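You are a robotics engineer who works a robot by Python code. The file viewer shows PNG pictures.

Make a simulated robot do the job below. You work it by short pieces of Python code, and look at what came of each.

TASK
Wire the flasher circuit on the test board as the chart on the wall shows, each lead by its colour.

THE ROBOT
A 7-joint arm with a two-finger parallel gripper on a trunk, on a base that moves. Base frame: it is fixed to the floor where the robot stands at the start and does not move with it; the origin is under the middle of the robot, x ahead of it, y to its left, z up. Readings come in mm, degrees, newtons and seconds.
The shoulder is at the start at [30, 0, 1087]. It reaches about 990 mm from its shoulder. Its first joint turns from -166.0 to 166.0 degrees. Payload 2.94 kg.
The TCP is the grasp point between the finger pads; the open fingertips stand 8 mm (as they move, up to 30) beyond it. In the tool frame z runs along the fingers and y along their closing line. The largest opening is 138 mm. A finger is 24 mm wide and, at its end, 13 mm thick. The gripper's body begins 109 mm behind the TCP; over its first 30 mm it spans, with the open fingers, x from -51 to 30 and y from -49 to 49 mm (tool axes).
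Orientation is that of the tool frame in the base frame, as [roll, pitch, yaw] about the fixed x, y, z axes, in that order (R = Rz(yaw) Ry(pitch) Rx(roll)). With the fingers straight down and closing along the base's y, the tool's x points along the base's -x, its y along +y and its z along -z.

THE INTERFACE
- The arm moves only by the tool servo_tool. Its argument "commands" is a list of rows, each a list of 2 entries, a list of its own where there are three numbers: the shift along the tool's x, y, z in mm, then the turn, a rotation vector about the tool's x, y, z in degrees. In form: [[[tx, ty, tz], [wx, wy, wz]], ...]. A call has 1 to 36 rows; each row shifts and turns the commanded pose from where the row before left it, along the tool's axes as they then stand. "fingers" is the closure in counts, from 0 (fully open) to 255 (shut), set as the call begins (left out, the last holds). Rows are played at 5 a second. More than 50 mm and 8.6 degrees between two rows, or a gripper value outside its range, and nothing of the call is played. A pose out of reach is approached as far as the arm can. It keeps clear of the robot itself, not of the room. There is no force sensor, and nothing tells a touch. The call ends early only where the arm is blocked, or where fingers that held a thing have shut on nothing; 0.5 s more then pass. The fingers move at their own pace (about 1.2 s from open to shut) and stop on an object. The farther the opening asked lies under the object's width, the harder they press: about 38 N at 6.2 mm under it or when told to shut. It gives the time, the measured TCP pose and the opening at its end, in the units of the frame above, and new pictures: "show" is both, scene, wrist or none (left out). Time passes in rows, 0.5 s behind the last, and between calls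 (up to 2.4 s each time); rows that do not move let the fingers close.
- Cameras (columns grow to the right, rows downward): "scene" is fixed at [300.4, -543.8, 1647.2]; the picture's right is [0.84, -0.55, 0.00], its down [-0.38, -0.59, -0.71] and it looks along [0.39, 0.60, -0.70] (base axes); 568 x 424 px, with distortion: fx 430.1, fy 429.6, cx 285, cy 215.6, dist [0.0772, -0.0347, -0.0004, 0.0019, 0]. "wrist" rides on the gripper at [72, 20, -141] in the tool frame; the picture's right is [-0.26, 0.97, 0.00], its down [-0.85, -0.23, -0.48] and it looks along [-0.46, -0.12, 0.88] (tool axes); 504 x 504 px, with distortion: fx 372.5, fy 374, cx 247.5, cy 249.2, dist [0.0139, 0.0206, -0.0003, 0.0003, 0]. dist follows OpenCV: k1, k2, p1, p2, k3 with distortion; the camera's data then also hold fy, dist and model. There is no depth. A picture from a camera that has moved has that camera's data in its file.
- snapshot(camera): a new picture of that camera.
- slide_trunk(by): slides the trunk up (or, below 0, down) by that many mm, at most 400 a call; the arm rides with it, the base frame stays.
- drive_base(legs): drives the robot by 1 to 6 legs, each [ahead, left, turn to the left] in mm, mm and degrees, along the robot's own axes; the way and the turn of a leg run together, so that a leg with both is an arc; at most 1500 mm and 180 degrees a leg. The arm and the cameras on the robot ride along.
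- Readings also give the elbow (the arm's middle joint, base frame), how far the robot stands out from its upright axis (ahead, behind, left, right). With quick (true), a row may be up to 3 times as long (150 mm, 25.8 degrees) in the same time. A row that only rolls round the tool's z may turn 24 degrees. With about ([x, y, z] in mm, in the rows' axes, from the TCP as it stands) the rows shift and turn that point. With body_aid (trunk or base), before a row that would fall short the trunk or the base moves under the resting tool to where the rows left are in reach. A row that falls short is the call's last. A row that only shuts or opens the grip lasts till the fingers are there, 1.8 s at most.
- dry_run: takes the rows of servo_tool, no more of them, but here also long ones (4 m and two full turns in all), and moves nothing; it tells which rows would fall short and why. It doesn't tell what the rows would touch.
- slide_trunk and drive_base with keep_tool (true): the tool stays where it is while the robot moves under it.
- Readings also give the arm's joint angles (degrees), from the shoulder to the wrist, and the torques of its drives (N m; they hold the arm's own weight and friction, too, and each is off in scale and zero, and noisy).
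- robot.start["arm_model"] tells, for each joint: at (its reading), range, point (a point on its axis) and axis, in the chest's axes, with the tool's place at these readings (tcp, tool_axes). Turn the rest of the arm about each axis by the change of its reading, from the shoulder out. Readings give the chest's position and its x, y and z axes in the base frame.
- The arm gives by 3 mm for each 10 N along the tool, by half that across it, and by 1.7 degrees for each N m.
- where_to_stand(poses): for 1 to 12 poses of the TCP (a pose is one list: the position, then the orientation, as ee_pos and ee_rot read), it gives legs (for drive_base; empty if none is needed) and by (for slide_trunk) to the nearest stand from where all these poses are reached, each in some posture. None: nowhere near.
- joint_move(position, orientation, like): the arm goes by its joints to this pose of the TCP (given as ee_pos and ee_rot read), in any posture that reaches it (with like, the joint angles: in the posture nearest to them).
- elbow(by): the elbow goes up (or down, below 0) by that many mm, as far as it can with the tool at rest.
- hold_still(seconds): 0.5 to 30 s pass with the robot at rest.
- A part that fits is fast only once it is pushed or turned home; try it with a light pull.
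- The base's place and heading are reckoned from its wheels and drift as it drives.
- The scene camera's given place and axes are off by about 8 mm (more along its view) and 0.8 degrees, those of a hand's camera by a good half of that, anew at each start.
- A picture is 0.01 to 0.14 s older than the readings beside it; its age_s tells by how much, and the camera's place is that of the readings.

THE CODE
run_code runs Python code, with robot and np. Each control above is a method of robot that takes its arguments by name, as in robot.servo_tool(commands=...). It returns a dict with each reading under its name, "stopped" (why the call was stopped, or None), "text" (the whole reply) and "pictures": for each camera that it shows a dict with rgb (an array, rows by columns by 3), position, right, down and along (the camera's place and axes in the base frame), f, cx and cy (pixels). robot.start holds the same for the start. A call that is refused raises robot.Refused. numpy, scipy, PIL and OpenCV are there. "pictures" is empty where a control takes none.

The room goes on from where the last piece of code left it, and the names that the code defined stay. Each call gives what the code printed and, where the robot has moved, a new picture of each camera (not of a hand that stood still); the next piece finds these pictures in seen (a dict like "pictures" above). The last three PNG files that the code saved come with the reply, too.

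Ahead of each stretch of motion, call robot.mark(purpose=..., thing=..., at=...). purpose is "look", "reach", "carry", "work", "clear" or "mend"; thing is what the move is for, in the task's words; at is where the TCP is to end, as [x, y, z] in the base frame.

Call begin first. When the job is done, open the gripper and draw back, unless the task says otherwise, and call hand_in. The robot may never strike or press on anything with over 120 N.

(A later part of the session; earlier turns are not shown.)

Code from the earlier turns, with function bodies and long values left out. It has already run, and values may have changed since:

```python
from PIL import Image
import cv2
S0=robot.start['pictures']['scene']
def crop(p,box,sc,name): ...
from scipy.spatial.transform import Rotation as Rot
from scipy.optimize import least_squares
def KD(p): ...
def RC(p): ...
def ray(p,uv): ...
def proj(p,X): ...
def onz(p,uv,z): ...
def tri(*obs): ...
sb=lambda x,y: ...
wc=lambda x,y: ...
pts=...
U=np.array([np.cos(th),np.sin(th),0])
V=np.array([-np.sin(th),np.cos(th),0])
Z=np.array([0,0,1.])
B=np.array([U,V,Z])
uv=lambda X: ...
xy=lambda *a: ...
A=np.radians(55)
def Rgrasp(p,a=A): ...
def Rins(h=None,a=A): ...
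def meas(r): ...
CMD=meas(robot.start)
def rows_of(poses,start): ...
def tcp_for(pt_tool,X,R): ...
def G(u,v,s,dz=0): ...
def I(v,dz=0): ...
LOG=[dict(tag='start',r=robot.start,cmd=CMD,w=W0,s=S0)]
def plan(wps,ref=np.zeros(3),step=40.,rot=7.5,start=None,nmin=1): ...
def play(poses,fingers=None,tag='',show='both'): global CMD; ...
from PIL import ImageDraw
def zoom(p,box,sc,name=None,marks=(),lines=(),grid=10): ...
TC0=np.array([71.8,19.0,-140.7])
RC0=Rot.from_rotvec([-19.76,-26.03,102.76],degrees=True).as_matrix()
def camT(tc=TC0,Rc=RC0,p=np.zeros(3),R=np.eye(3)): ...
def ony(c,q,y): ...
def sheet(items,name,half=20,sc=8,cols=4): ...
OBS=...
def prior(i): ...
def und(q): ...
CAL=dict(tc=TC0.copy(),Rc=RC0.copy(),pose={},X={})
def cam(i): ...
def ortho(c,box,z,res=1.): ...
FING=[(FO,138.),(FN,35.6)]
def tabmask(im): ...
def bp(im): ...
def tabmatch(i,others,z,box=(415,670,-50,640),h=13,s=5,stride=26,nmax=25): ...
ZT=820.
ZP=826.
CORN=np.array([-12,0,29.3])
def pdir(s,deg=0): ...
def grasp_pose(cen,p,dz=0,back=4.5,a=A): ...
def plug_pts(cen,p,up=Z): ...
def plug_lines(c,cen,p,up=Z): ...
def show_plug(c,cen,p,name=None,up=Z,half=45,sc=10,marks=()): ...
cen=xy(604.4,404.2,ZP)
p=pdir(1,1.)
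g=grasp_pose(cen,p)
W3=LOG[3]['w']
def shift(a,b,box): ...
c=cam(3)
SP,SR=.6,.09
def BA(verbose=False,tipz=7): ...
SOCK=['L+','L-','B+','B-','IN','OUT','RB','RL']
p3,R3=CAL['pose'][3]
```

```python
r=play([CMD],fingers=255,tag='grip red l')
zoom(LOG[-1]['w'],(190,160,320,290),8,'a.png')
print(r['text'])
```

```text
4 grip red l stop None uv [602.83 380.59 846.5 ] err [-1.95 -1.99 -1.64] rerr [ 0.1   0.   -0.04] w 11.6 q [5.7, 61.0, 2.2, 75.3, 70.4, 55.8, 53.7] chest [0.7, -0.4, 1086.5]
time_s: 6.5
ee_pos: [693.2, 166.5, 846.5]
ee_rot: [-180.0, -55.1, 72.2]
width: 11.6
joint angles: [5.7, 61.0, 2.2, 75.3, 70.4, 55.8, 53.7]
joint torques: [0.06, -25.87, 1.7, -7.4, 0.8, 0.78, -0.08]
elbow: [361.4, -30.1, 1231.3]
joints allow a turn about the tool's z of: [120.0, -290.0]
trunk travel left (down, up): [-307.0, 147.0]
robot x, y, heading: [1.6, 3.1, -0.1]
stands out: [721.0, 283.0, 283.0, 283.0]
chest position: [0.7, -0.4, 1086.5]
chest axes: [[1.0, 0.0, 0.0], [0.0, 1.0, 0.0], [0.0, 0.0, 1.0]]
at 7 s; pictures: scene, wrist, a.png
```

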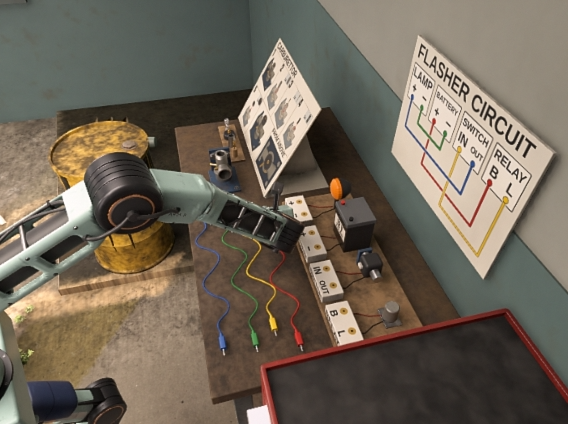

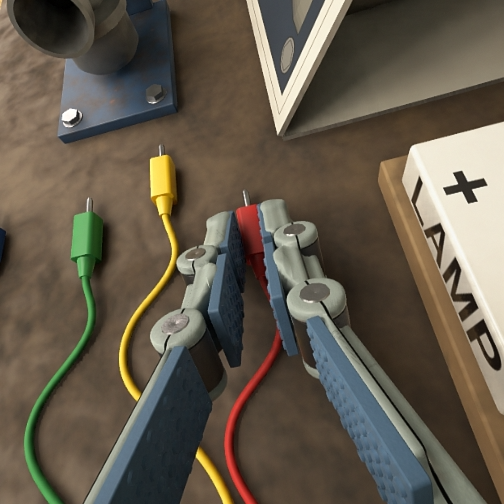

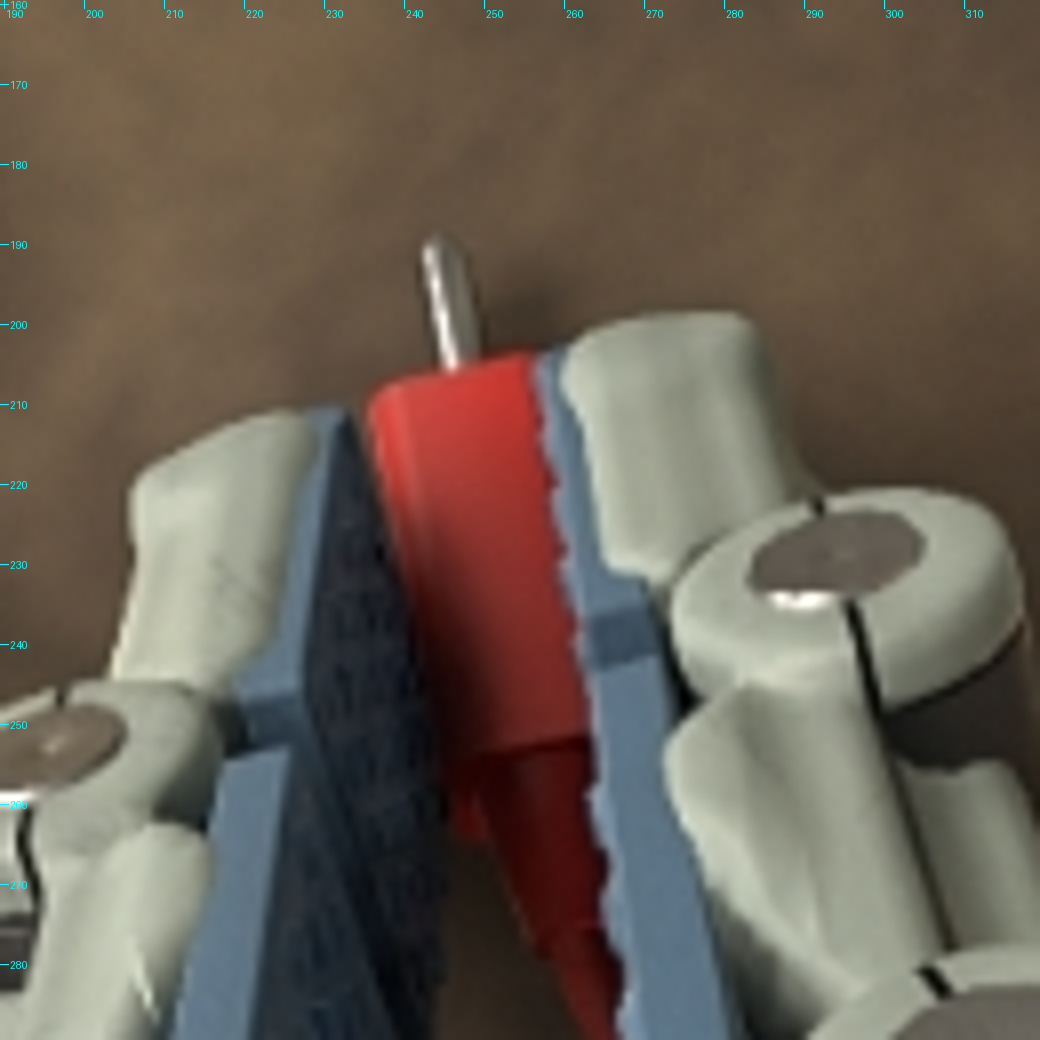

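```python
ZT=820.3;ZP=826.3
def in_tool(i,X): p,R=CAL['pose'].get(i) or prior(i); return R.T@(X-p)
CAL['pose'][4]=CAL['pose'][3]
PIN=in_tool(4,onz(cam(4),(244.3,188.7),ZP)); print('PIN',PIN)
HAND=np.array([[x,y,z] for x in(-51,30) for y in(-49,49) for z in(-109,-180)]+[[x,y,z] for x in(55,100) for y in(-5,45) for z in(-135,-175)]+[[x,y,z] for x in(-55,55) for y in(-55,55) for z in(-220,-320)],float)
def extent(poses):
    P=np.vstack([(p+HAND@R.T)@B.T for p,R in poses]); print('hand extent',P.min(0),P.max(0),'rows',len(poses))
def ins_pose(S,dz,R=None):
    R=Rins() if R is None else R
    return tcp_for(PIN,np.array(S)+dz*Z,R),R
S=xy(706.6,267.7,860.7)
poses=plan([(CMD[0]+xy(3,-8,40),CMD[1]),ins_pose(S,25)],PIN)
# arc over the blocks
mid=poses[len(poses)//2]; poses=plan([(CMD[0]+xy(2,-6,30),CMD[1]),(mid[0]+22*Z,mid[1]),ins_pose(S,25)],PIN)
extent(poses); print(np.array([uv(p+R@PIN) for p,R in poses]))
print(robot.dry_run(commands=rows_of(poses,CMD))['text'])
robot.mark(purpose='carry',thing='red lead plug to BATTERY +',at=ins_pose(S,2)[0].tolist())
r=play(poses,tag='over B+')
zoom(LOG[-1]['w'],(0,0,504,504),2,'a.png',grid=50)
```

```text
PIN [11.22 -0.48 53.1 ]
hand extent [456.73  82.79 892.41] [ 709.57  374.72 1282.69] rows 17
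[[604.72 428.48 850.4 ]
 [608.14 419.78 866.61]
 [612.23 410.71 877.49]
 [616.88 401.34 886.37]
 [622.01 391.72 893.35]
 [627.54 381.87 898.56]
 [633.39 371.83 902.09]
 [639.48 361.64 904.07]
 [645.75 351.32 904.61]
 [652.4  340.84 904.47]
 [659.55 330.13 903.95]
 [667.19 319.22 902.86]
 [675.27 308.11 901.  ]
 [683.77 296.8  898.19]
 [692.65 285.3  894.22]
 [701.87 273.61 888.92]
 [706.6  267.7  885.7 ]]
every row is in reach
5 over B+ stop None uv [686.29 267.   936.5 ] err [ 0.96 -1.18  0.87] rerr [ 0.08 -0.1  -0.08] w 11.6 q [-26.6, 43.8, -27.7, 85.3, 5.7, 23.0, 25.4] chest [0.6, 0.0, 1087.7]
at 10 s; pictures: scene, wrist, a.png
```

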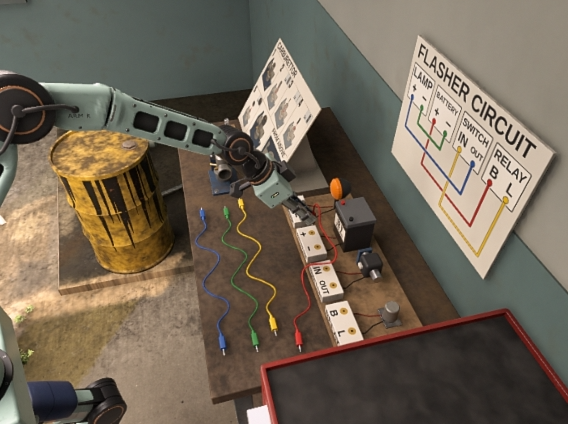

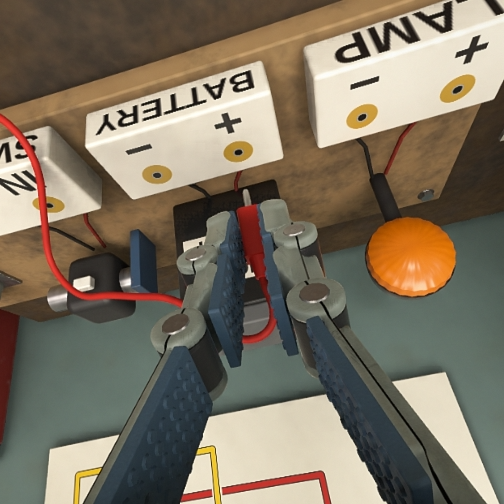

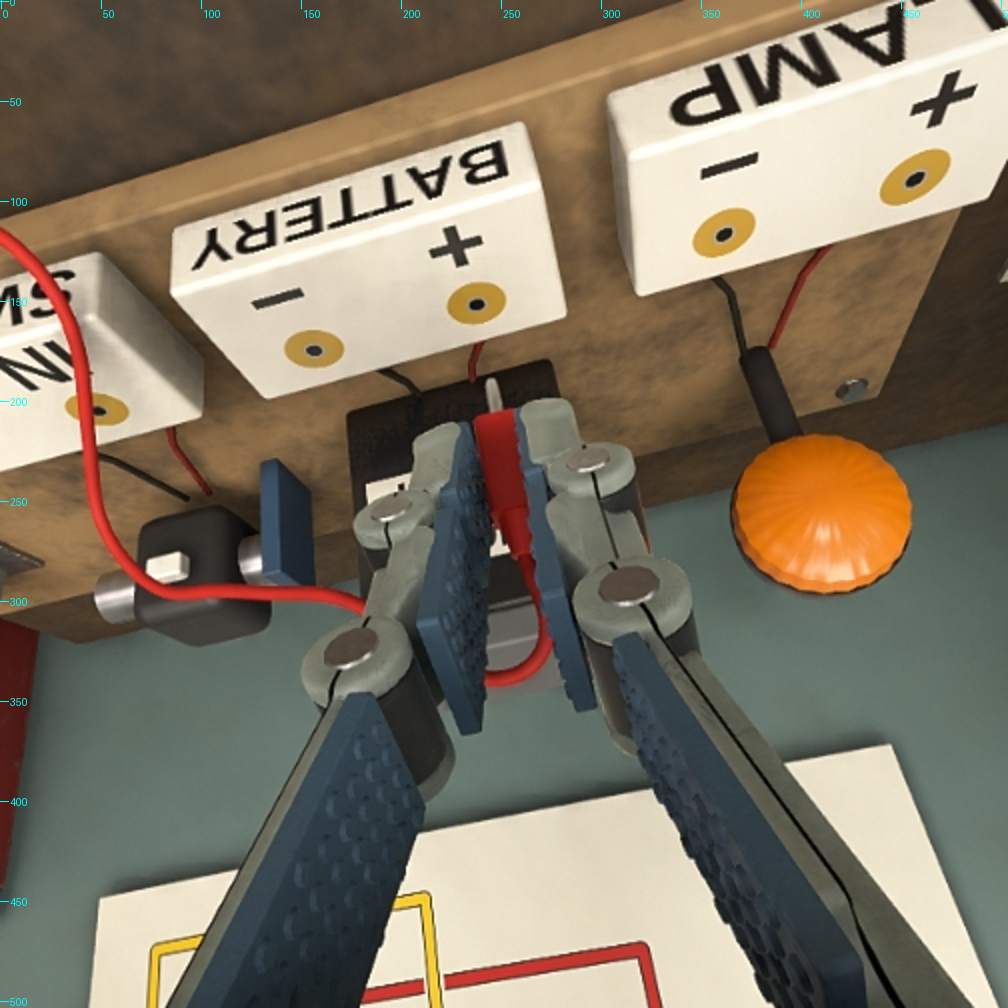

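```python
def find_sock(c,S,rad=5):
    s=uv(S); res=.2; box=(s[0]-16,s[0]+16,s[1]-16,s[1]+16); im=ortho(c,box,s[2],res).astype(np.float32)+1
    gold=np.clip(((im[...,0]-im[...,2])/im[...,0]-.2)/.35,0,1)*(im[...,1]/im[...,0]>.6)*(im[...,0]>70)
    n=101; yy,xx=np.mgrid[:n,:n]-50; rr=np.hypot(xx,yy)*res; T=((rr<8.1)&(rr>3)).astype(np.float32)
    m=cv2.matchTemplate(gold.astype(np.float32),T,cv2.TM_CCOEFF_NORMED); a,b=np.unravel_index(m.argmax(),m.shape); y,x=a+50.,b+50.
    g=im[...,0]; Y,X=np.mgrid[:g.shape[0],:g.shape[1]]
    for it in range(4):
        r_=np.hypot(X-x,Y-y)*res; hi=np.median(g[(r_>4)&(r_<7)]); lo=g[r_<2.5].min(); w=np.clip((hi*.9-g)/(hi*.9-lo+1e-3)/.8,0,1)*(r_<3.8)
        if w.sum()<1: return None,0
        x,y=(w*X).sum()/w.sum(),(w*Y).sum()/w.sum()
    off=np.hypot(x-b-50,y-a-50)*res
    return tuple(proj(c,xy(box[1]-y*res,box[3]-x*res,s[2]))),float(m.max())*(off<.5)
SX={k:xy(706.6,v,860.7) for k,v in zip(SOCK,(383.5,335.5,267.6,219.6,151.7,103.7,35.8,-12.2))}
def add_socks(i,thr=.8):
    out=[]
    for k in SOCK:
        q,sc=find_sock(cam(i),CAL['X'].get(k,SX[k]))
        if sc>thr: OBS.setdefault(k,{})[i]=q; out.append((k,np.round(q,1).tolist(),round(sc,2)))
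    print(i,out)
for i in (0,2,5): add_socks(i)
OBS['plusB'][5]=(227.5,122.7);OBS['plusL'][5]=(471.3,49.0)
BA()
c=cam(5)
sheet([(c,OBS[k][5],k) for k in OBS if 5 in OBS[k]]+[(c,(244.3,188.7),'pin')],'a.png',half=15,sc=10,cols=4)
zoom(LOG[5]['s'],(270,180,370,360),6,'b.png')
```

```text
0 [('B-', [175.5, 378.5], np.float64(0.8))]
2 [('L+', [476.0, 253.4], np.float64(0.97))]
5 [('L+', [457.1, 89.3], np.float64(0.96)), ('L-', [361.6, 116.9], np.float64(0.96)), ('B+', [238.0, 152.0], np.float64(0.95)), ('B-', [156.7, 174.9], np.float64(0.95))]
cam [ 2.14 -0.77  7.73 -0.16 -0.23  0.27] sd [0.44 0.33 0.68 0.08 0.08 0.06 0.75] table 820.32 rms 0.14 cost 31.1
fingers [-0.21 -0.61] [ -0.15   1.03   5.75 -26.15  -0.06] [ 0.17  1.86 27.72 -4.9   0.12]
L+ [706.85 383.33 860.91] [0.7  0.49 0.83] 0.19
B- [706.76 219.58 860.91] [0.74 0.65 0.84] 0.02
0 fit-cmd [-0.42 -0.22  0.05] [ 0.08 -0.06  0.06] ee-cmd [0. 0. 0.] cam-cmd [-0.41 -0.98  0.1 ]
1 fit-cmd [ 0.29 -0.62 -0.02] [-0.1   0.01  0.13] ee-cmd [-0.45 -0.63  0.45] cam-cmd [ 0.31 -0.17 -0.1 ]
2 fit-cmd [-0.46 -0.8  -0.17] [ 0.1   0.14 -0.07] ee-cmd [ 0.52 -1.45 -0.24] cam-cmd [ 0.02 -1.14  0.05]
3 fit-cmd [ 0.04 -0.83 -0.67] [ 0.07  0.01 -0.2 ] ee-cmd [-1.79 -1.84 -1.44] cam-cmd [-0.26 -1.38 -1.55]
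5 fit-cmd [ 0.49 -0.54 -0.08] [ 0.09 -0.06 -0.03] ee-cmd [ 0.96 -1.18  0.87] cam-cmd [ 0.84 -0.23 -1.2 ]
at 10 s; pictures: a.png, b.png
```

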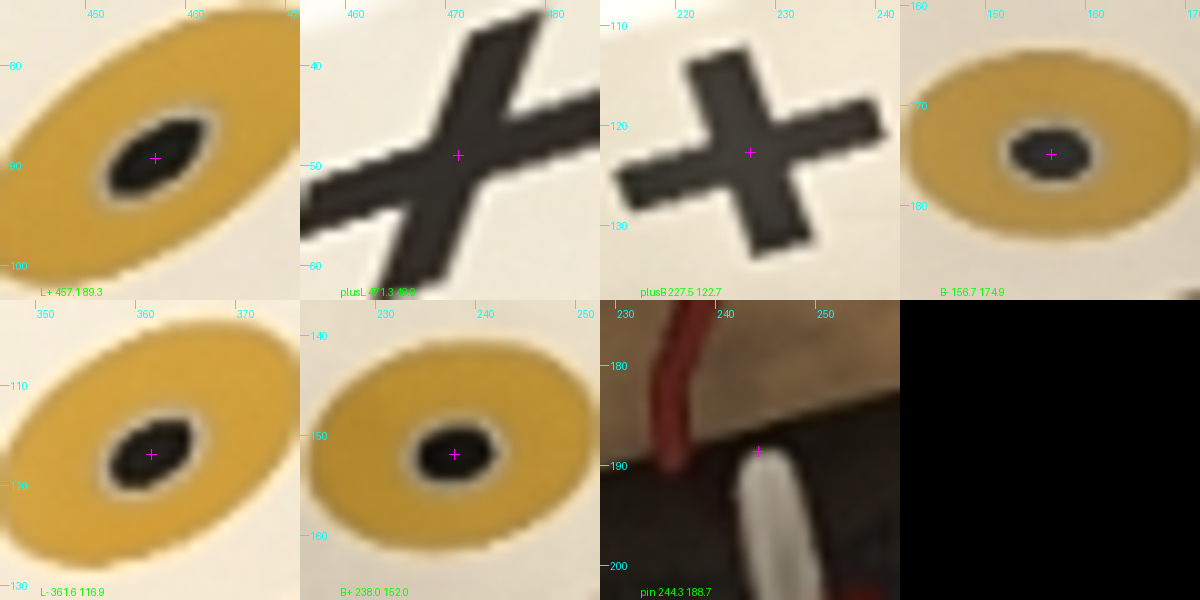

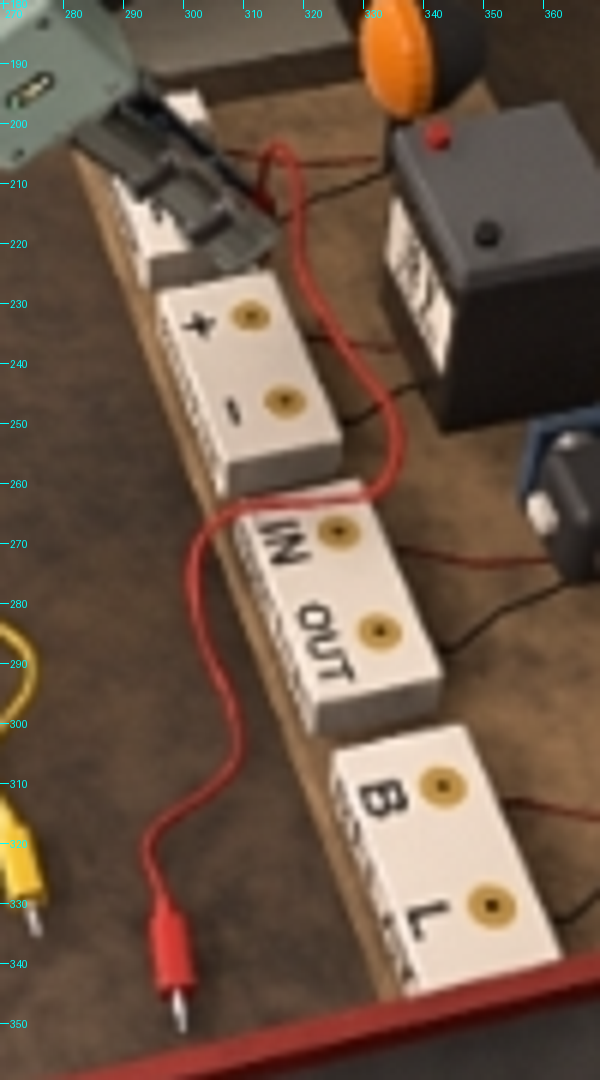

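```python
ZS=860.9
add_socks(0,.7)
def repin(q):
    global PIN
    o,d=ray(camT(CAL['tc'],CAL['Rc']),q); PIN=o+d*np.linalg.norm(PIN-o); print('PIN',PIN)
repin((244.8,188.3))
for k in SOCK[:4]: print(k,uv(onz(cam(5),OBS[k][5],ZS)))
for k in SOCK[:6]:
    if 0 in OBS.get(k,{}): print(k,uv(onz(cam(0),OBS[k][0],ZS)))
def resect(i,obs=None):
    """refine the pose of view i from known landmarks"""
    if i<0:i+=len(LOG)
    p0,R0=prior(i); ks=[k for k in OBS if i in OBS[k] and (k in CAL['X'])]; X=np.array([CAL['X'][k] for k in ks]); q=np.array([OBS[k][i] for k in ks])
    ps=lambda x:(p0+x[:3],Rot.from_rotvec(x[3:],degrees=True).as_matrix()@R0)
    f=lambda x:np.r_[((proj(camT(CAL['tc'],CAL['Rc'],*ps(x)),X)-q)/.25).ravel(),x[:3]/SP,x[3:]/SR]
    s=least_squares(f,np.zeros(6)); CAL['pose'][i]=ps(s.x); print('resect',ks,'fit-cmd',uv(ps(s.x)[0]-LOG[i]['cmd'][0]),'cost',round(s.cost,1))
def pin_off(i,k):
    if i<0:i+=len(LOG)
    p,R=CAL['pose'].get(i) or prior(i); S=onz(cam(i),OBS[k][i],ZS) if i in OBS[k] else CAL['X'][k]
    d=p+R@PIN-S; print('pin - socket',uv(d)); return d
for k in SOCK[:4]: CAL['X'][k]=onz(cam(5),OBS[k][5],ZS)
d=pin_off(5,'B+')
r=play(plan([(CMD[0]-d+4*Z,CMD[1])],step=10),tag='near B+')
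add_socks(6); resect(6); d=pin_off(6,'B+')
p_,R_=CAL['pose'][6]
zoom(cam(6),(215,155,275,215),14,'a.png',marks=[proj(cam(6),p_+R_@PIN),proj(cam(6),p_+R_@PIN-d[2]*Z)])
```

```text
0 [('L+', [274.8, 382.3], np.float64(0.79)), ('L-', [245.9, 381.2], np.float64(0.77)), ('B-', [175.5, 378.5], np.float64(0.8)), ('OUT', [104.0, 375.9], np.float64(0.74))]
PIN [11.41 -0.16 53.2 ]
L+ [706.92 383.31 860.9 ]
L- [706.85 335.47 860.9 ]
B+ [706.71 267.62 860.9 ]
B- [706.76 219.58 860.9 ]
L+ [706.93 383.42 860.9 ]
L- [706.94 335.39 860.9 ]
B- [706.8  219.55 860.9 ]
OUT [706.68 103.6  860.9 ]
pin - socket [ 0.32 -0.07 24.56]
6 near B+ stop None uv [684.96 267.81 914.4 ] err [-0.05 -0.44 -0.67] rerr [ 0.25  0.1  -0.17] w 11.6 q [-26.4, 45.5, -27.2, 86.0, 6.1, 20.7, 25.8] chest [0.8, -0.1, 1087.7]
6 [('L-', [373.8, 147.4], np.float64(0.93)), ('B+', [244.0, 182.9], np.float64(0.94))]
resect ['L-', 'B+'] fit-cmd [ 0.4  -0.65 -0.42] cost 0.6
pin - socket [-0.18 -0.08  3.63]
at 11 s; pictures: scene, wrist, a.png
```

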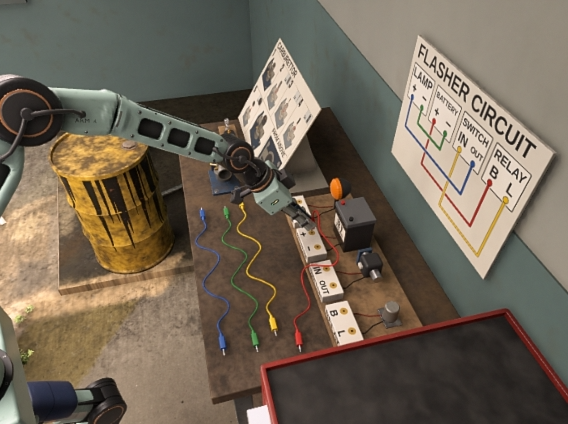

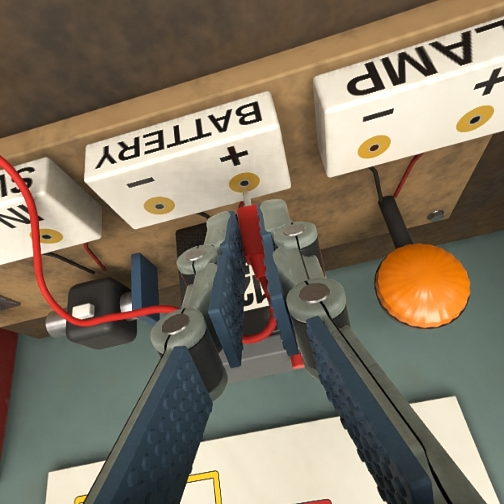

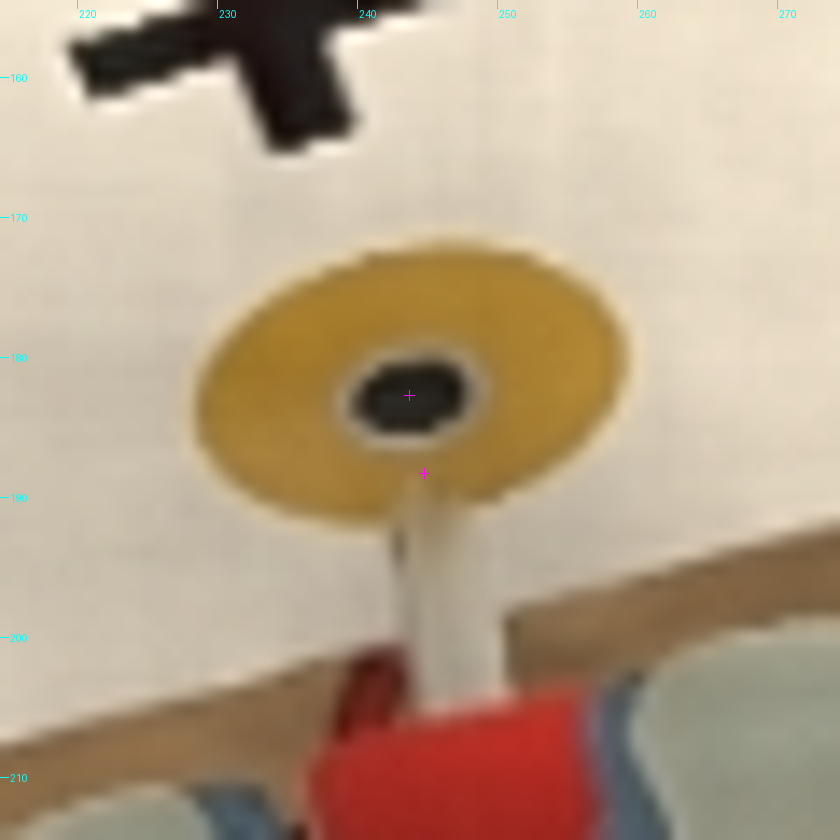

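```python
robot.mark(purpose='work',thing='red lead plug into BATTERY +',at=(CMD[0]-d-15*Z).tolist())
r=play(plan([(CMD[0]-d-7*Z,CMD[1])],step=3.6),tag='half in B+')
def check(k,name='a.png'):
    i=len(LOG)-1; add_socks(i,.85)
    OBS[k].pop(i,None)
    if any(i in OBS[j] for j in OBS if j in CAL['X']): resect(i)
    d=pin_off(i,k); c=cam(i); p_,R_=CAL['pose'].get(i) or prior(i)
    print('torques',LOG[i]['r']['joint torques'])
    im=zoom(c,(215,175,285,275),8,name,marks=[proj(c,CAL['X'][k])]); return d
print(LOG[6]['r']['joint torques']); d=check('B+')
```

```text
7 half in B+ stop None uv [686.61 267.   905.9 ] err [ 1.42 -1.33  1.45] rerr [ 0.41 -0.2  -0.05] w 11.6 q [-26.2, 46.3, -26.9, 86.4, 6.3, 19.2, 25.8] chest [0.3, 0.0, 1087.7]
[0.43, -23.9, -3.84, -8.25, -0.34, -0.98, -0.1]
7 []
pin - socket [ 0.12  0.3  -5.84]
torques [0.84, -21.63, -3.69, -6.23, -0.42, -0.38, -0.06]
at 12 s; pictures: scene, wrist, a.png
```

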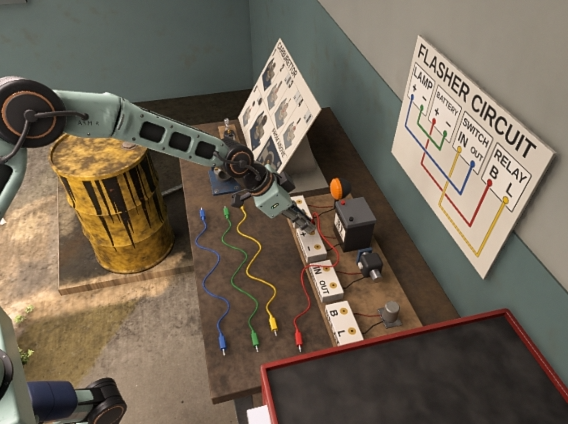

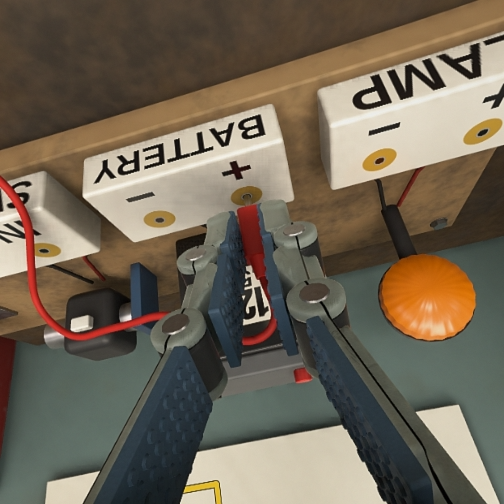

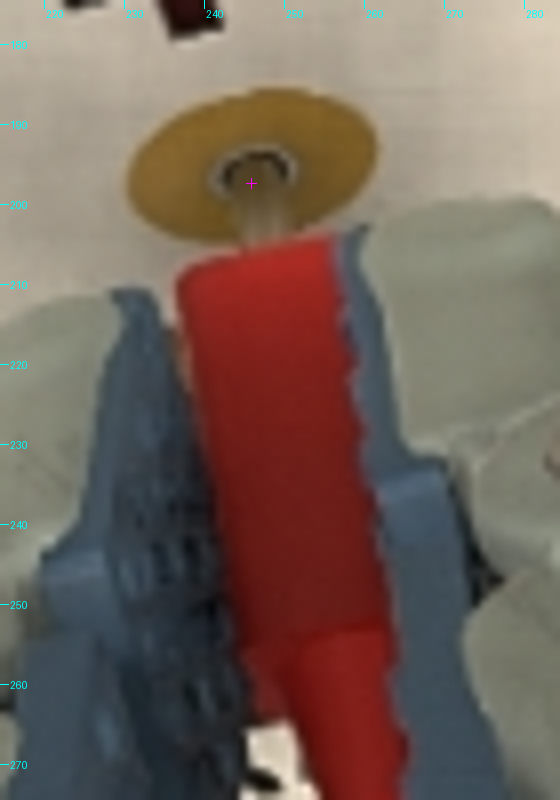

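```python
r=play(plan([(CMD[0]-11.5*Z,CMD[1])],step=3.9),tag='home B+')
def track(i,j):
    """pose of view i from block-top marks as seen in view j"""
    ci,cj=cam(i),cam(j); X=[];Q=[];res=.25;h=11;s=5
    for k in SOCK:
        v=uv(SX[k])[1]
        for u,z in((706.8,ZS),(685,ZS-.6)):
            a=ortho(cj,(u-h,u+h,v-h,v+h),z,res).astype(np.float32);b=ortho(ci,(u-h-s,u+h+s,v-h-s,v+h+s),z,res).astype(np.float32)
            if (a.sum(2)==0).any() or (b[12:-12,12:-12].sum(2)==0).any(): continue
            m=cv2.matchTemplate(b[...,2],a[...,2],cv2.TM_CCOEFF_NORMED); y,x=np.unravel_index(m.argmax(),m.shape)
            if m.max()<.93 or not(0<y<m.shape[0]-1 and 0<x<m.shape[1]-1): continue
            dy=.5*(m[y-1,x]-m[y+1,x])/(m[y-1,x]-2*m[y,x]+m[y+1,x]);dx=.5*(m[y,x-1]-m[y,x+1])/(m[y,x-1]-2*m[y,x]+m[y,x+1])
            X.append(xy(u,v,z));Q.append(proj(ci,xy(u+s-(y+dy)*res,v+s-(x+dx)*res,z)))
    if not X: print('no track');return
    p0,R0=prior(i);ps=lambda x:(p0+x[:3],Rot.from_rotvec(x[3:],degrees=True).as_matrix()@R0)
    L=LOG[i]; pm,Rm=meas(L['r']); R0=Rot.from_matrix([Rm,RC(L['w'])@RC0.T]).mean().as_matrix(); p0=(pm+L['w']['position']-R0@TC0)/2
    f=lambda x:np.r_[((proj(camT(CAL['tc'],CAL['Rc'],*ps(x)),np.array(X))-np.array(Q))/.25).ravel(),x[:3]/.8,x[3:]/.1]
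    sol=least_squares(f,np.zeros(6),loss='soft_l1'); CAL['pose'][i]=ps(sol.x); print('track n',len(X),'fit-cmd',uv(ps(sol.x)[0]-L['cmd'][0]),'cost',round(sol.cost,1))
AM=robot.start['arm_model']
def jac(r):
    q=np.radians(np.array(r['joint angles'])-AM['at']); R=np.eye(3);t=np.zeros(3);ax=[];pt=[]
    for a,p,dq in zip(np.array(AM['axis']),np.array(AM['point']),q):
        a=R@a/np.linalg.norm(a);p=R@p+t;ax.append(a);pt.append(p);D=Rot.from_rotvec(a*dq).as_matrix();R=D@R;t=D@(t-p)+p
    tcp=R@np.array(AM['tcp'])+t+meas(r)[1]@np.array([4,0,42.])
    return np.array([np.cross(a,tcp-p) for a,p in zip(ax,pt)])/1000
def force(i,j): return uv(np.linalg.lstsq(jac(LOG[i]['r']),-(np.array(LOG[i]['r']['joint torques'])-LOG[j]['r']['joint torques']),rcond=None)[0])
def check(k,ref,name='a.png',i=None):
    i=len(LOG)-1 if i is None else i; track(i,ref); d=pin_off(i,k); c=cam(i)
    print('force on hand',force(i,ref))
    zoom(c,(215,175,285,275),8,name,marks=[proj(c,CAL['X'][k])]); return d
check('B+',6,'b.png',7);d=check('B+',6)
```

```text
8 home B+ stop None uv [686.01 267.22 899.7 ] err [ 0.82 -1.12  6.75] rerr [ 0.41 -0.6   0.05] w 11.6 q [-26.3, 46.9, -26.9, 86.8, 6.4, 18.0, 26.1] chest [-0.2, -0.0, 1086.8]
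track n 6 fit-cmd [ 0.52 -0.91  1.16] cost 7.2
pin - socket [ 0.4   0.06 -5.31]
force on hand [0.7  1.04 3.02]
track n 5 fit-cmd [ 0.09 -0.89  6.7 ] cost 0.8
pin - socket [  0.29   0.07 -11.13]
force on hand [-2.19  0.33 12.09]
at 13 s; pictures: scene, wrist, b.png, a.png
```

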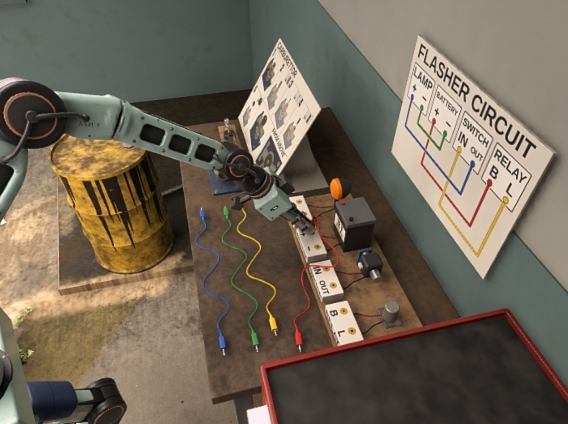

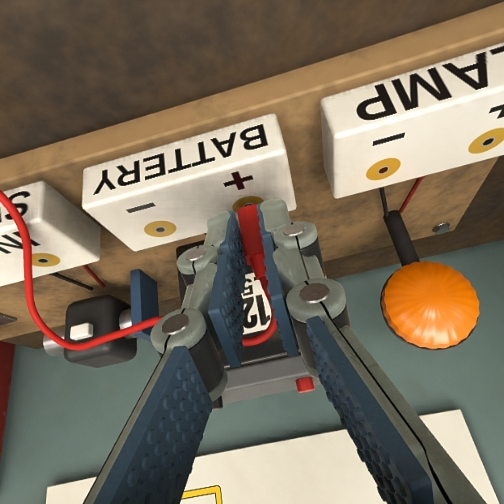

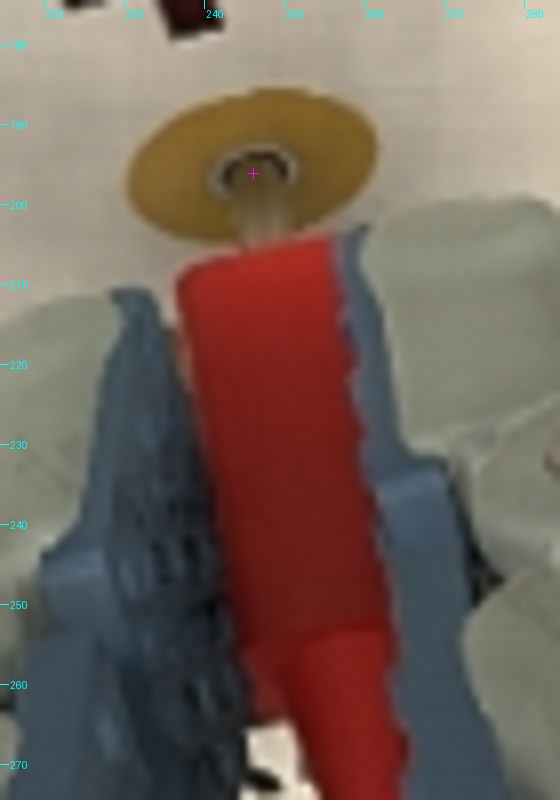

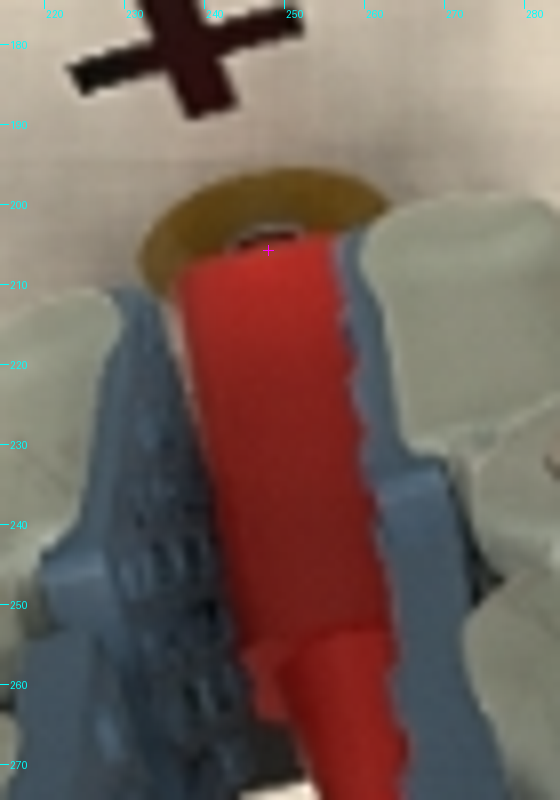

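```python
r=play(plan([(CMD[0]-9*Z,CMD[1])],step=3.1),tag='home2 B+')
d=check('B+',6)
```

```text
9 home2 B+ stop None uv [684.84 267.24 894.8 ] err [-0.35 -1.09 10.85] rerr [ 0.41 -0.9   0.05] w 11.6 q [-26.4, 47.5, -27.0, 87.0, 6.4, 17.2, 26.2] chest [-2.6, 0.9, 1086.4]
no track
pin - socket [ -0.24   0.29 -20.17]
force on hand [-4.09 -0.22 17.97]
at 14 s; pictures: scene, wrist, a.png
```

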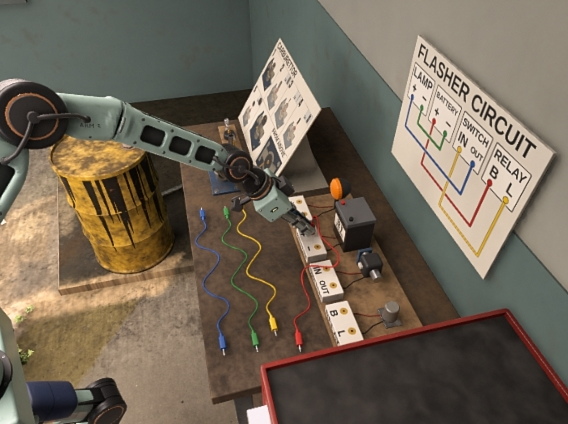

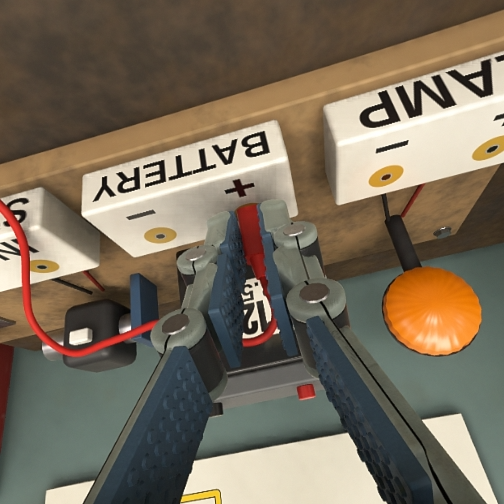

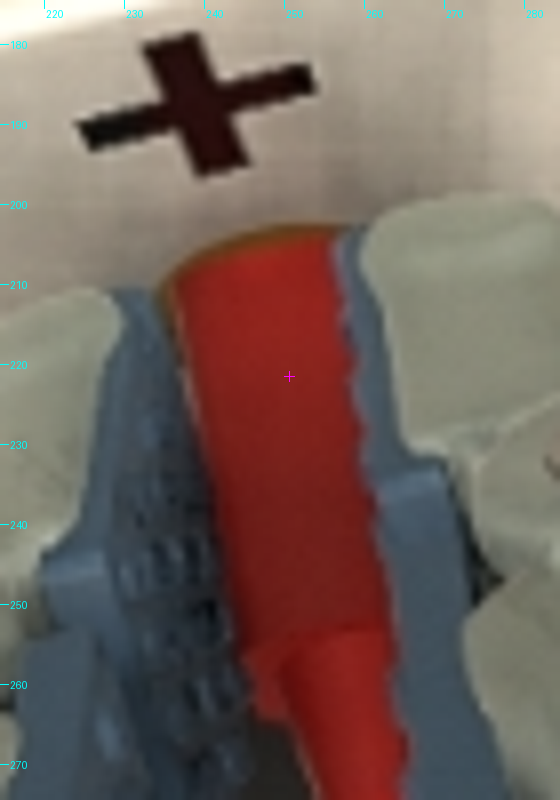

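```python
def readpose(i):
    L=LOG[i]; pm,Rm=meas(L['r']); R0=Rot.from_matrix([Rm,RC(L['w'])@RC0.T]).mean().as_matrix(); return (pm+L['w']['position']-R0@TC0)/2,R0
def check(k,ref,name='a.png',i=None):
    i=len(LOG)-1 if i is None else i; CAL['pose'][i]=readpose(i); track(i,ref); d=pin_off(i,k); c=cam(i)
    print('force on hand',force(i,ref),'robot',LOG[i]['r']['robot x, y, heading'])
    zoom(c,(215,175,285,275),8,name,marks=[proj(c,CAL['X'][k]+t*V-6*U) for t in(-4,4)]); return d
d=check('B+',6); print(LOG[-1]['r']['text'])
```

```text
track n 5 fit-cmd [ 0.01 -0.8  11.49] cost 1.8
pin - socket [  0.47   0.11 -15.23]
force on hand [-4.09 -0.22 17.97] robot [1.6, 3.1, -0.1]
time_s: 13.9
ee_pos: [734.4, 32.8, 894.8]
ee_rot: [179.5, 35.9, 161.0]
width: 11.6
joint angles: [-26.4, 47.5, -27.0, 87.0, 6.4, 17.2, 26.2]
joint torques: [0.65, -12.51, -1.64, -2.05, -0.08, 0.72, -0.04]
elbow: [291.5, 113.3, 1307.6]
joints allow a turn about the tool's z of: [190.0, -250.0]
trunk travel left (down, up): [-307.0, 147.0]
robot x, y, heading: [1.6, 3.1, -0.1]
stands out: [766.0, 283.0, 283.0, 283.0]
chest position: [-2.6, 0.9, 1086.4]
chest axes: [[1.0, 0.0, 0.0023], [0.0, 1.0, -0.0001], [-0.0023, 0.0001, 1.0]]
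at 14 s; pictures: a.png
```

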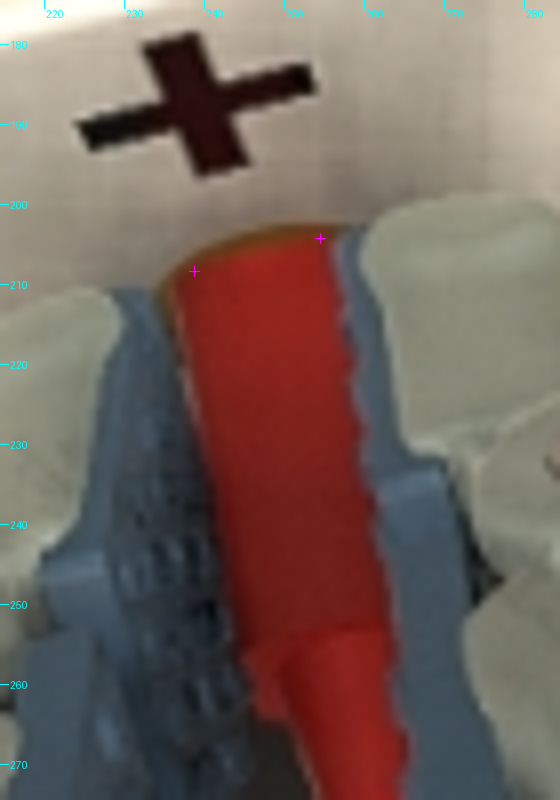

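```python
r=play(plan([(CMD[0]-4*Z,CMD[1])],step=2.1),tag='home3 B+')
d=check('B+',6)
i=len(LOG)-1; up=(CAL['pose'][i][0]-CMD[0])[2]
r=play(plan([(CMD[0]+(up+2.8)*Z,CMD[1])],step=6),tag='pull B+')
d=check('B+',6,'b.png')
```

```text
10 home3 B+ stop None uv [684.93 267.28 894.5 ] err [-0.26 -1.06 14.55] rerr [ 0.4  -1.5   0.05] w 11.6 q [-26.8, 47.7, -27.4, 87.2, 6.4, 16.5, 26.6] chest [-3.9, -0.1, 1085.3]
track n 5 fit-cmd [-0.01 -0.71 15.19] cost 1.4
pin - socket [  0.94   0.19 -15.31]
force on hand [-6.63 -1.82 26.53] robot [1.6, 3.1, -0.1]
11 pull B+ stop None uv [685.65 268.26 895.4 ] err [ 0.47 -0.07 -2.54] rerr [ 0.16 -0.4  -0.02] w 11.6 q [-26.3, 47.1, -26.9, 86.7, 6.3, 18.2, 26.0] chest [0.1, -0.2, 1085.5]
track n 5 fit-cmd [ 0.7  -0.69 -2.42] cost 2.6
pin - socket [  0.67   0.06 -15.35]
force on hand [ 4.32  1.59 -2.91] robot [1.7, 3.1, -0.1]
at 15 s; pictures: scene, wrist, a.png, b.png
```

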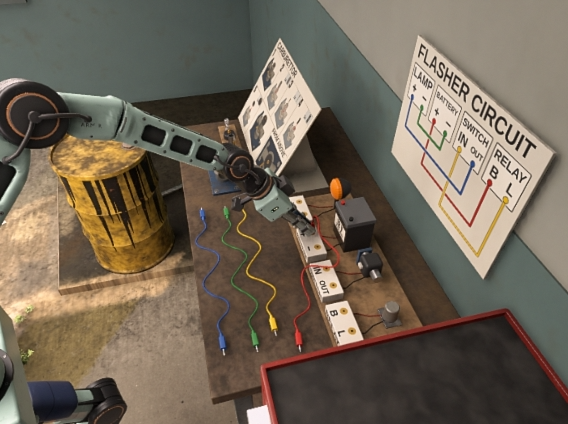

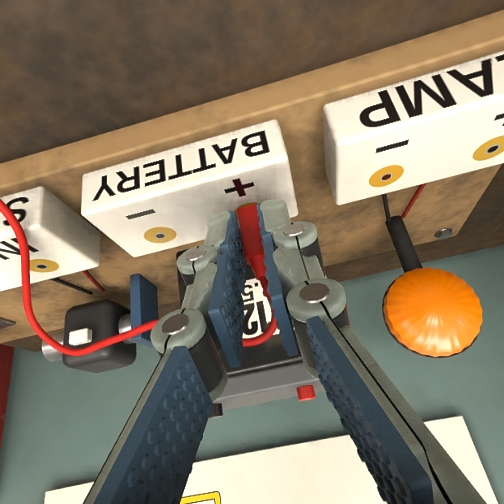

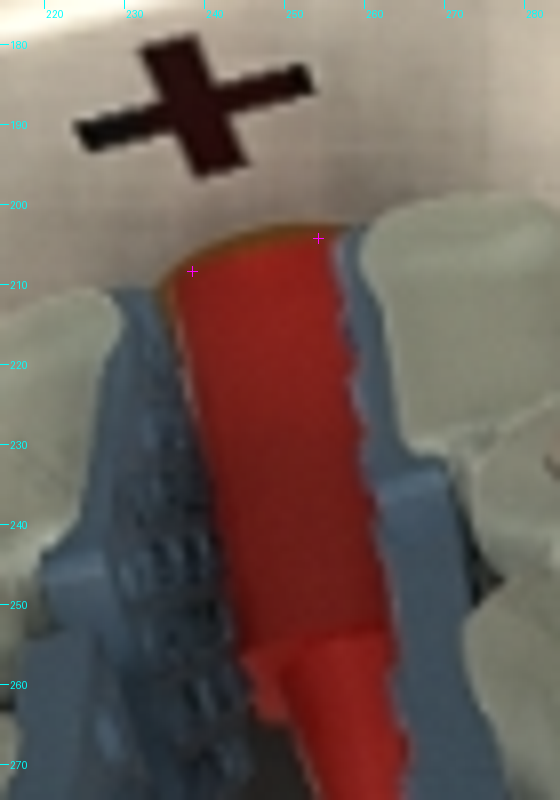

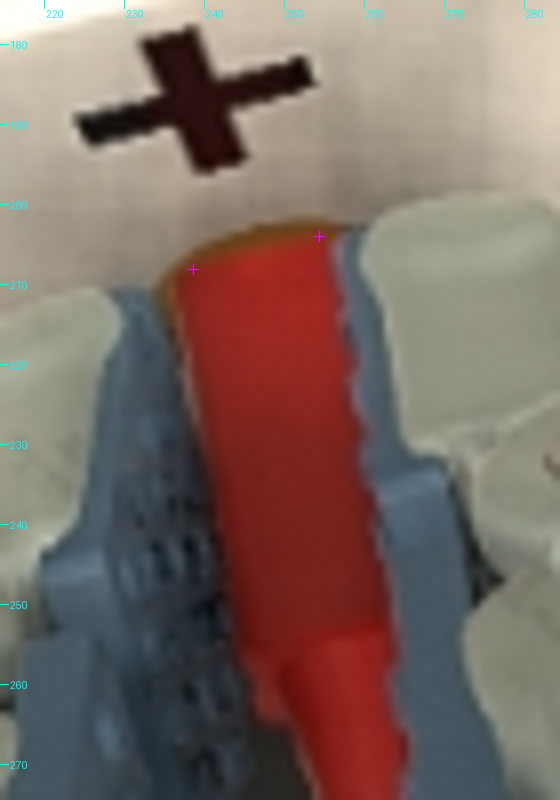

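```python
for k,v in zip(SOCK[4:],(151.6,103.6,35.6,-12.4)): CAL['X'][k]=xy(706.7,v,ZS); OBS.setdefault(k,{})
XS=[CAL['X'][k] for k in SOCK]; QS=[sb(*pts[k][0]) for k in SOCK[:6]]+[sb(818,705),sb(860,805)]
c0=cam(0); PL={}
for k in ('bl_l','gr_l','ye_l','re_l','bl_r','gr_r'):
    PL[k]=onz(c0,wc(*pts[k][1]),ZP); XS.append(PL[k]); QS.append(sb(*pts[k][0])); print(k,uv(PL[k]))
def scam(x,rgb=None):
    M=Rot.from_rotvec(x[3:],degrees=True).as_matrix()@RC(S0); c=dict(S0); c.update(position=S0['position']+x[:3],right=M[:,0],down=M[:,1],along=M[:,2])
    if rgb is not None: c['rgb']=rgb
    return c
s=least_squares(lambda x:np.r_[((proj(scam(x),XS)-np.array(QS))/.25).ravel(),x[:3]/9,x[3:]/.7],np.zeros(6)); SXC=s.x; print(SXC,s.cost)
scene=lambda i=None: scam(SXC,(seen['scene'] if i is None else LOG[i]['s'])['rgb'])
sc=scene()
def oshow(c,box,z,res,name=None,grid=20):
    im=Image.fromarray(ortho(c,box,z,res)); d=ImageDraw.Draw(im)
    for u in range(int(-(-box[0]//grid)*grid),int(box[1]),grid): y=(box[1]-u)/res; d.line([(0,y),(8,y)],fill='cyan'); d.text((10,y-5),str(u),fill='cyan')
    for v in range(int(-(-box[2]//grid)*grid),int(box[3]),grid): x=(box[3]-v)/res; d.line([(x,0),(x,8)],fill='cyan'); d.text((x-8,10),str(v),fill='cyan')
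    if name: im.save(name)
    return im
oshow(sc,(420,700,-40,180),ZP,.25,'a.png')
zoom(sc,(240,180,370,360),6,'b.png')
```

```text
bl_l [450.65 435.35 826.3 ]
gr_l [514.78 425.   826.3 ]
ye_l [558.66 450.05 826.3 ]
re_l [604.02 404.15 826.3 ]
bl_r [446.92  42.9  826.3 ]
gr_r [513.66  32.9  826.3 ]
[-11.46   5.67   3.19  -1.06  -0.65  -0.01] 8.341427490873096
at 15 s; pictures: a.png, b.png
```

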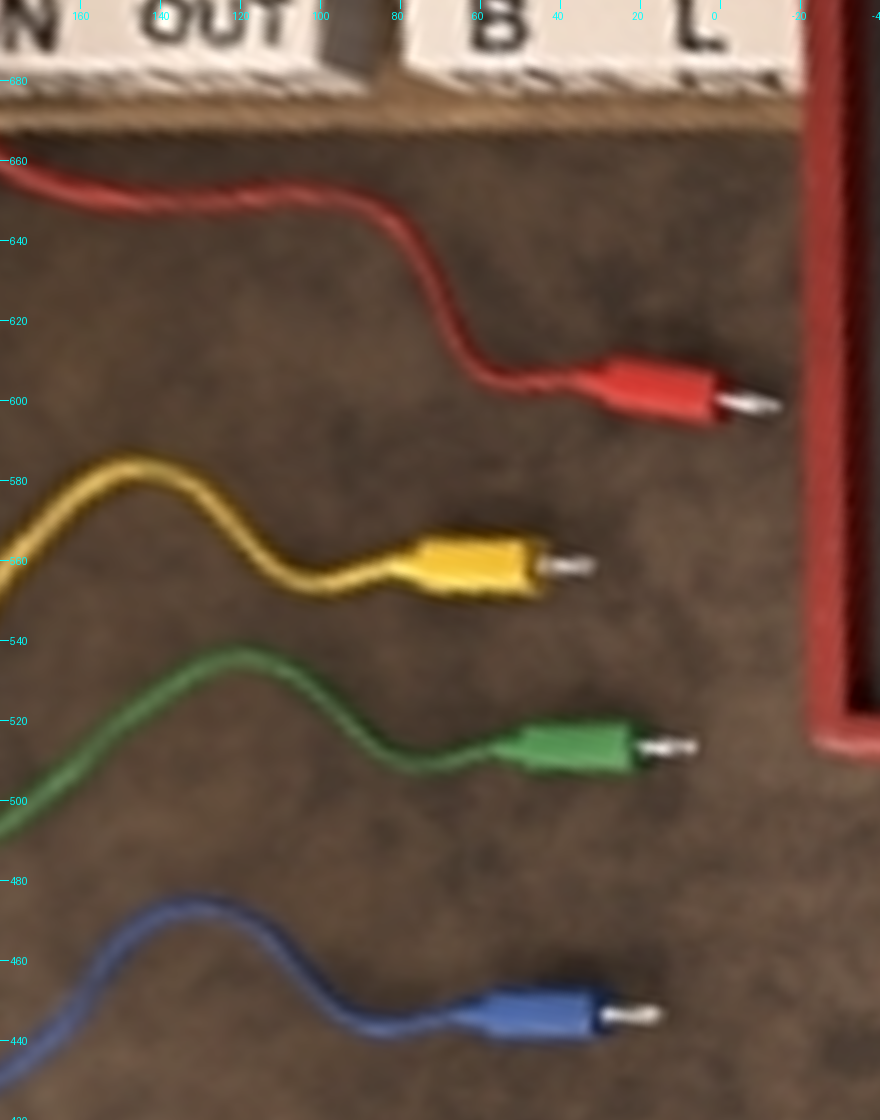

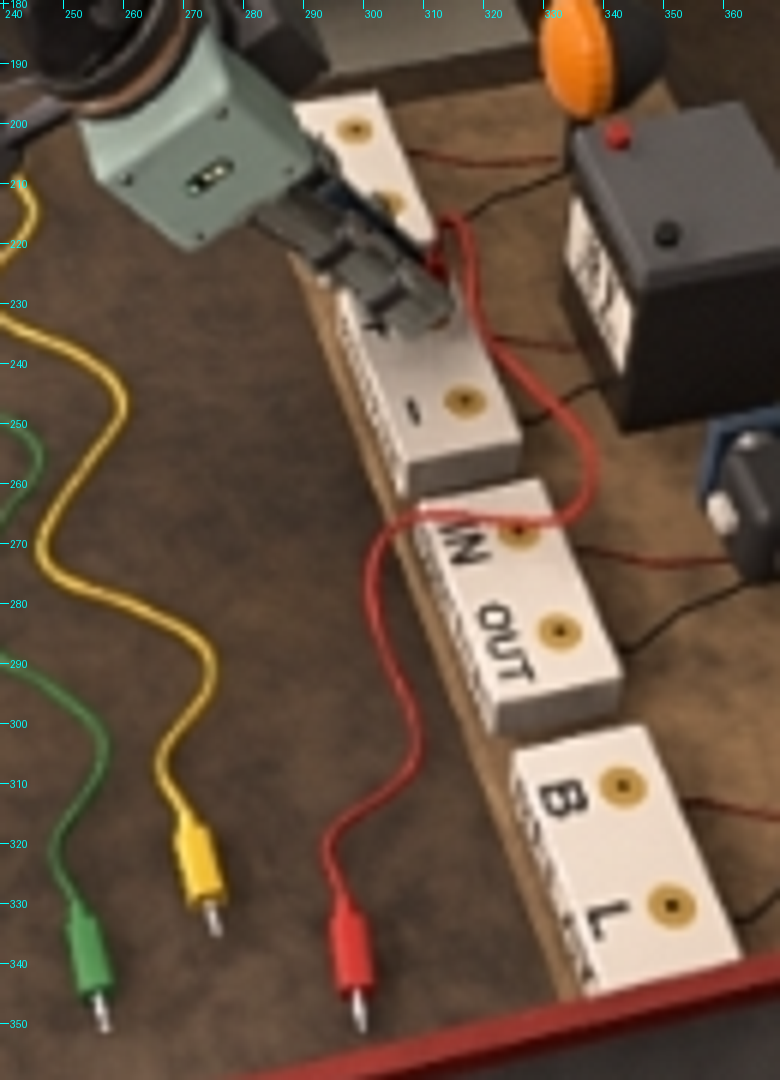

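```python
OPEN=200
def leave_and_reach(cen,p,thing_done,thing,dz=35,via_u=None,via_z=None,a=A,dry=False):
    p0,R0=CMD; rel=(p0-2.5*Z,R0); back=(rel[0]+xy(-42,0,22),R0); g=grasp_pose(cen,p,dz,a=a)
    ps=plan([back,g],CORN,start=rel); m=ps[int(len(ps)*.55)]; c=uv(m[0]+m[1]@CORN)
    m=(m[0]+xy(0 if via_u is None else via_u-c[0],0,(via_z or 895)-c[2]),m[1])
    ps=plan([back,m,g],CORN,start=rel); extent(ps); print(robot.dry_run(commands=rows_of([rel]+ps,CMD))['text'])
    if dry: print(np.array([uv(a_+b@CORN) for a_,b in ps])); return ps
    robot.mark(purpose='clear',thing=thing_done,at=back[0].tolist())
    r=play([rel],fingers=OPEN,tag='release')
    assert r['width']>20
    robot.mark(purpose='reach',thing=thing,at=grasp_pose(cen,p,a=a)[0].tolist())
    return play(ps,tag='hover '+thing)
cen=xy(602.3,12.5,ZP);p=pdir(-1,-6)
r=leave_and_reach(cen,p,'red lead plug in BATTERY +','red lead, right plug',via_u=612)
show_plug(cam(-1),cen,p,'a.png',half=60,sc=8)
zoom(scene(-1),(240,180,370,360),6,'b.png')
```

```text
hand extent [415.81  86.41 904.18] [ 701.54  394.64 1252.54] rows 17
every row is in reach
12 release stop None uv [684.3  266.96 896.5 ] err [-0.89 -1.38  1.06] rerr [ 0.08 -0.1   0.02] w 29.5 q [-26.2, 47.0, -26.8, 86.9, 6.3, 18.2, 26.0] chest [-0.6, -0.1, 1085.3]
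13 hover red lead, right plug stop None uv [603.75  33.02 881.9 ] err [-0.81 -0.98 -1.54] rerr [ 0.1  -0.01 -0.04] w 29.5 q [-14.0, 66.4, -21.6, 60.3, -28.5, 83.3, -54.2] chest [-0.7, -0.1, 1085.8]
at 20 s; pictures: scene, wrist, a.png, b.png
```

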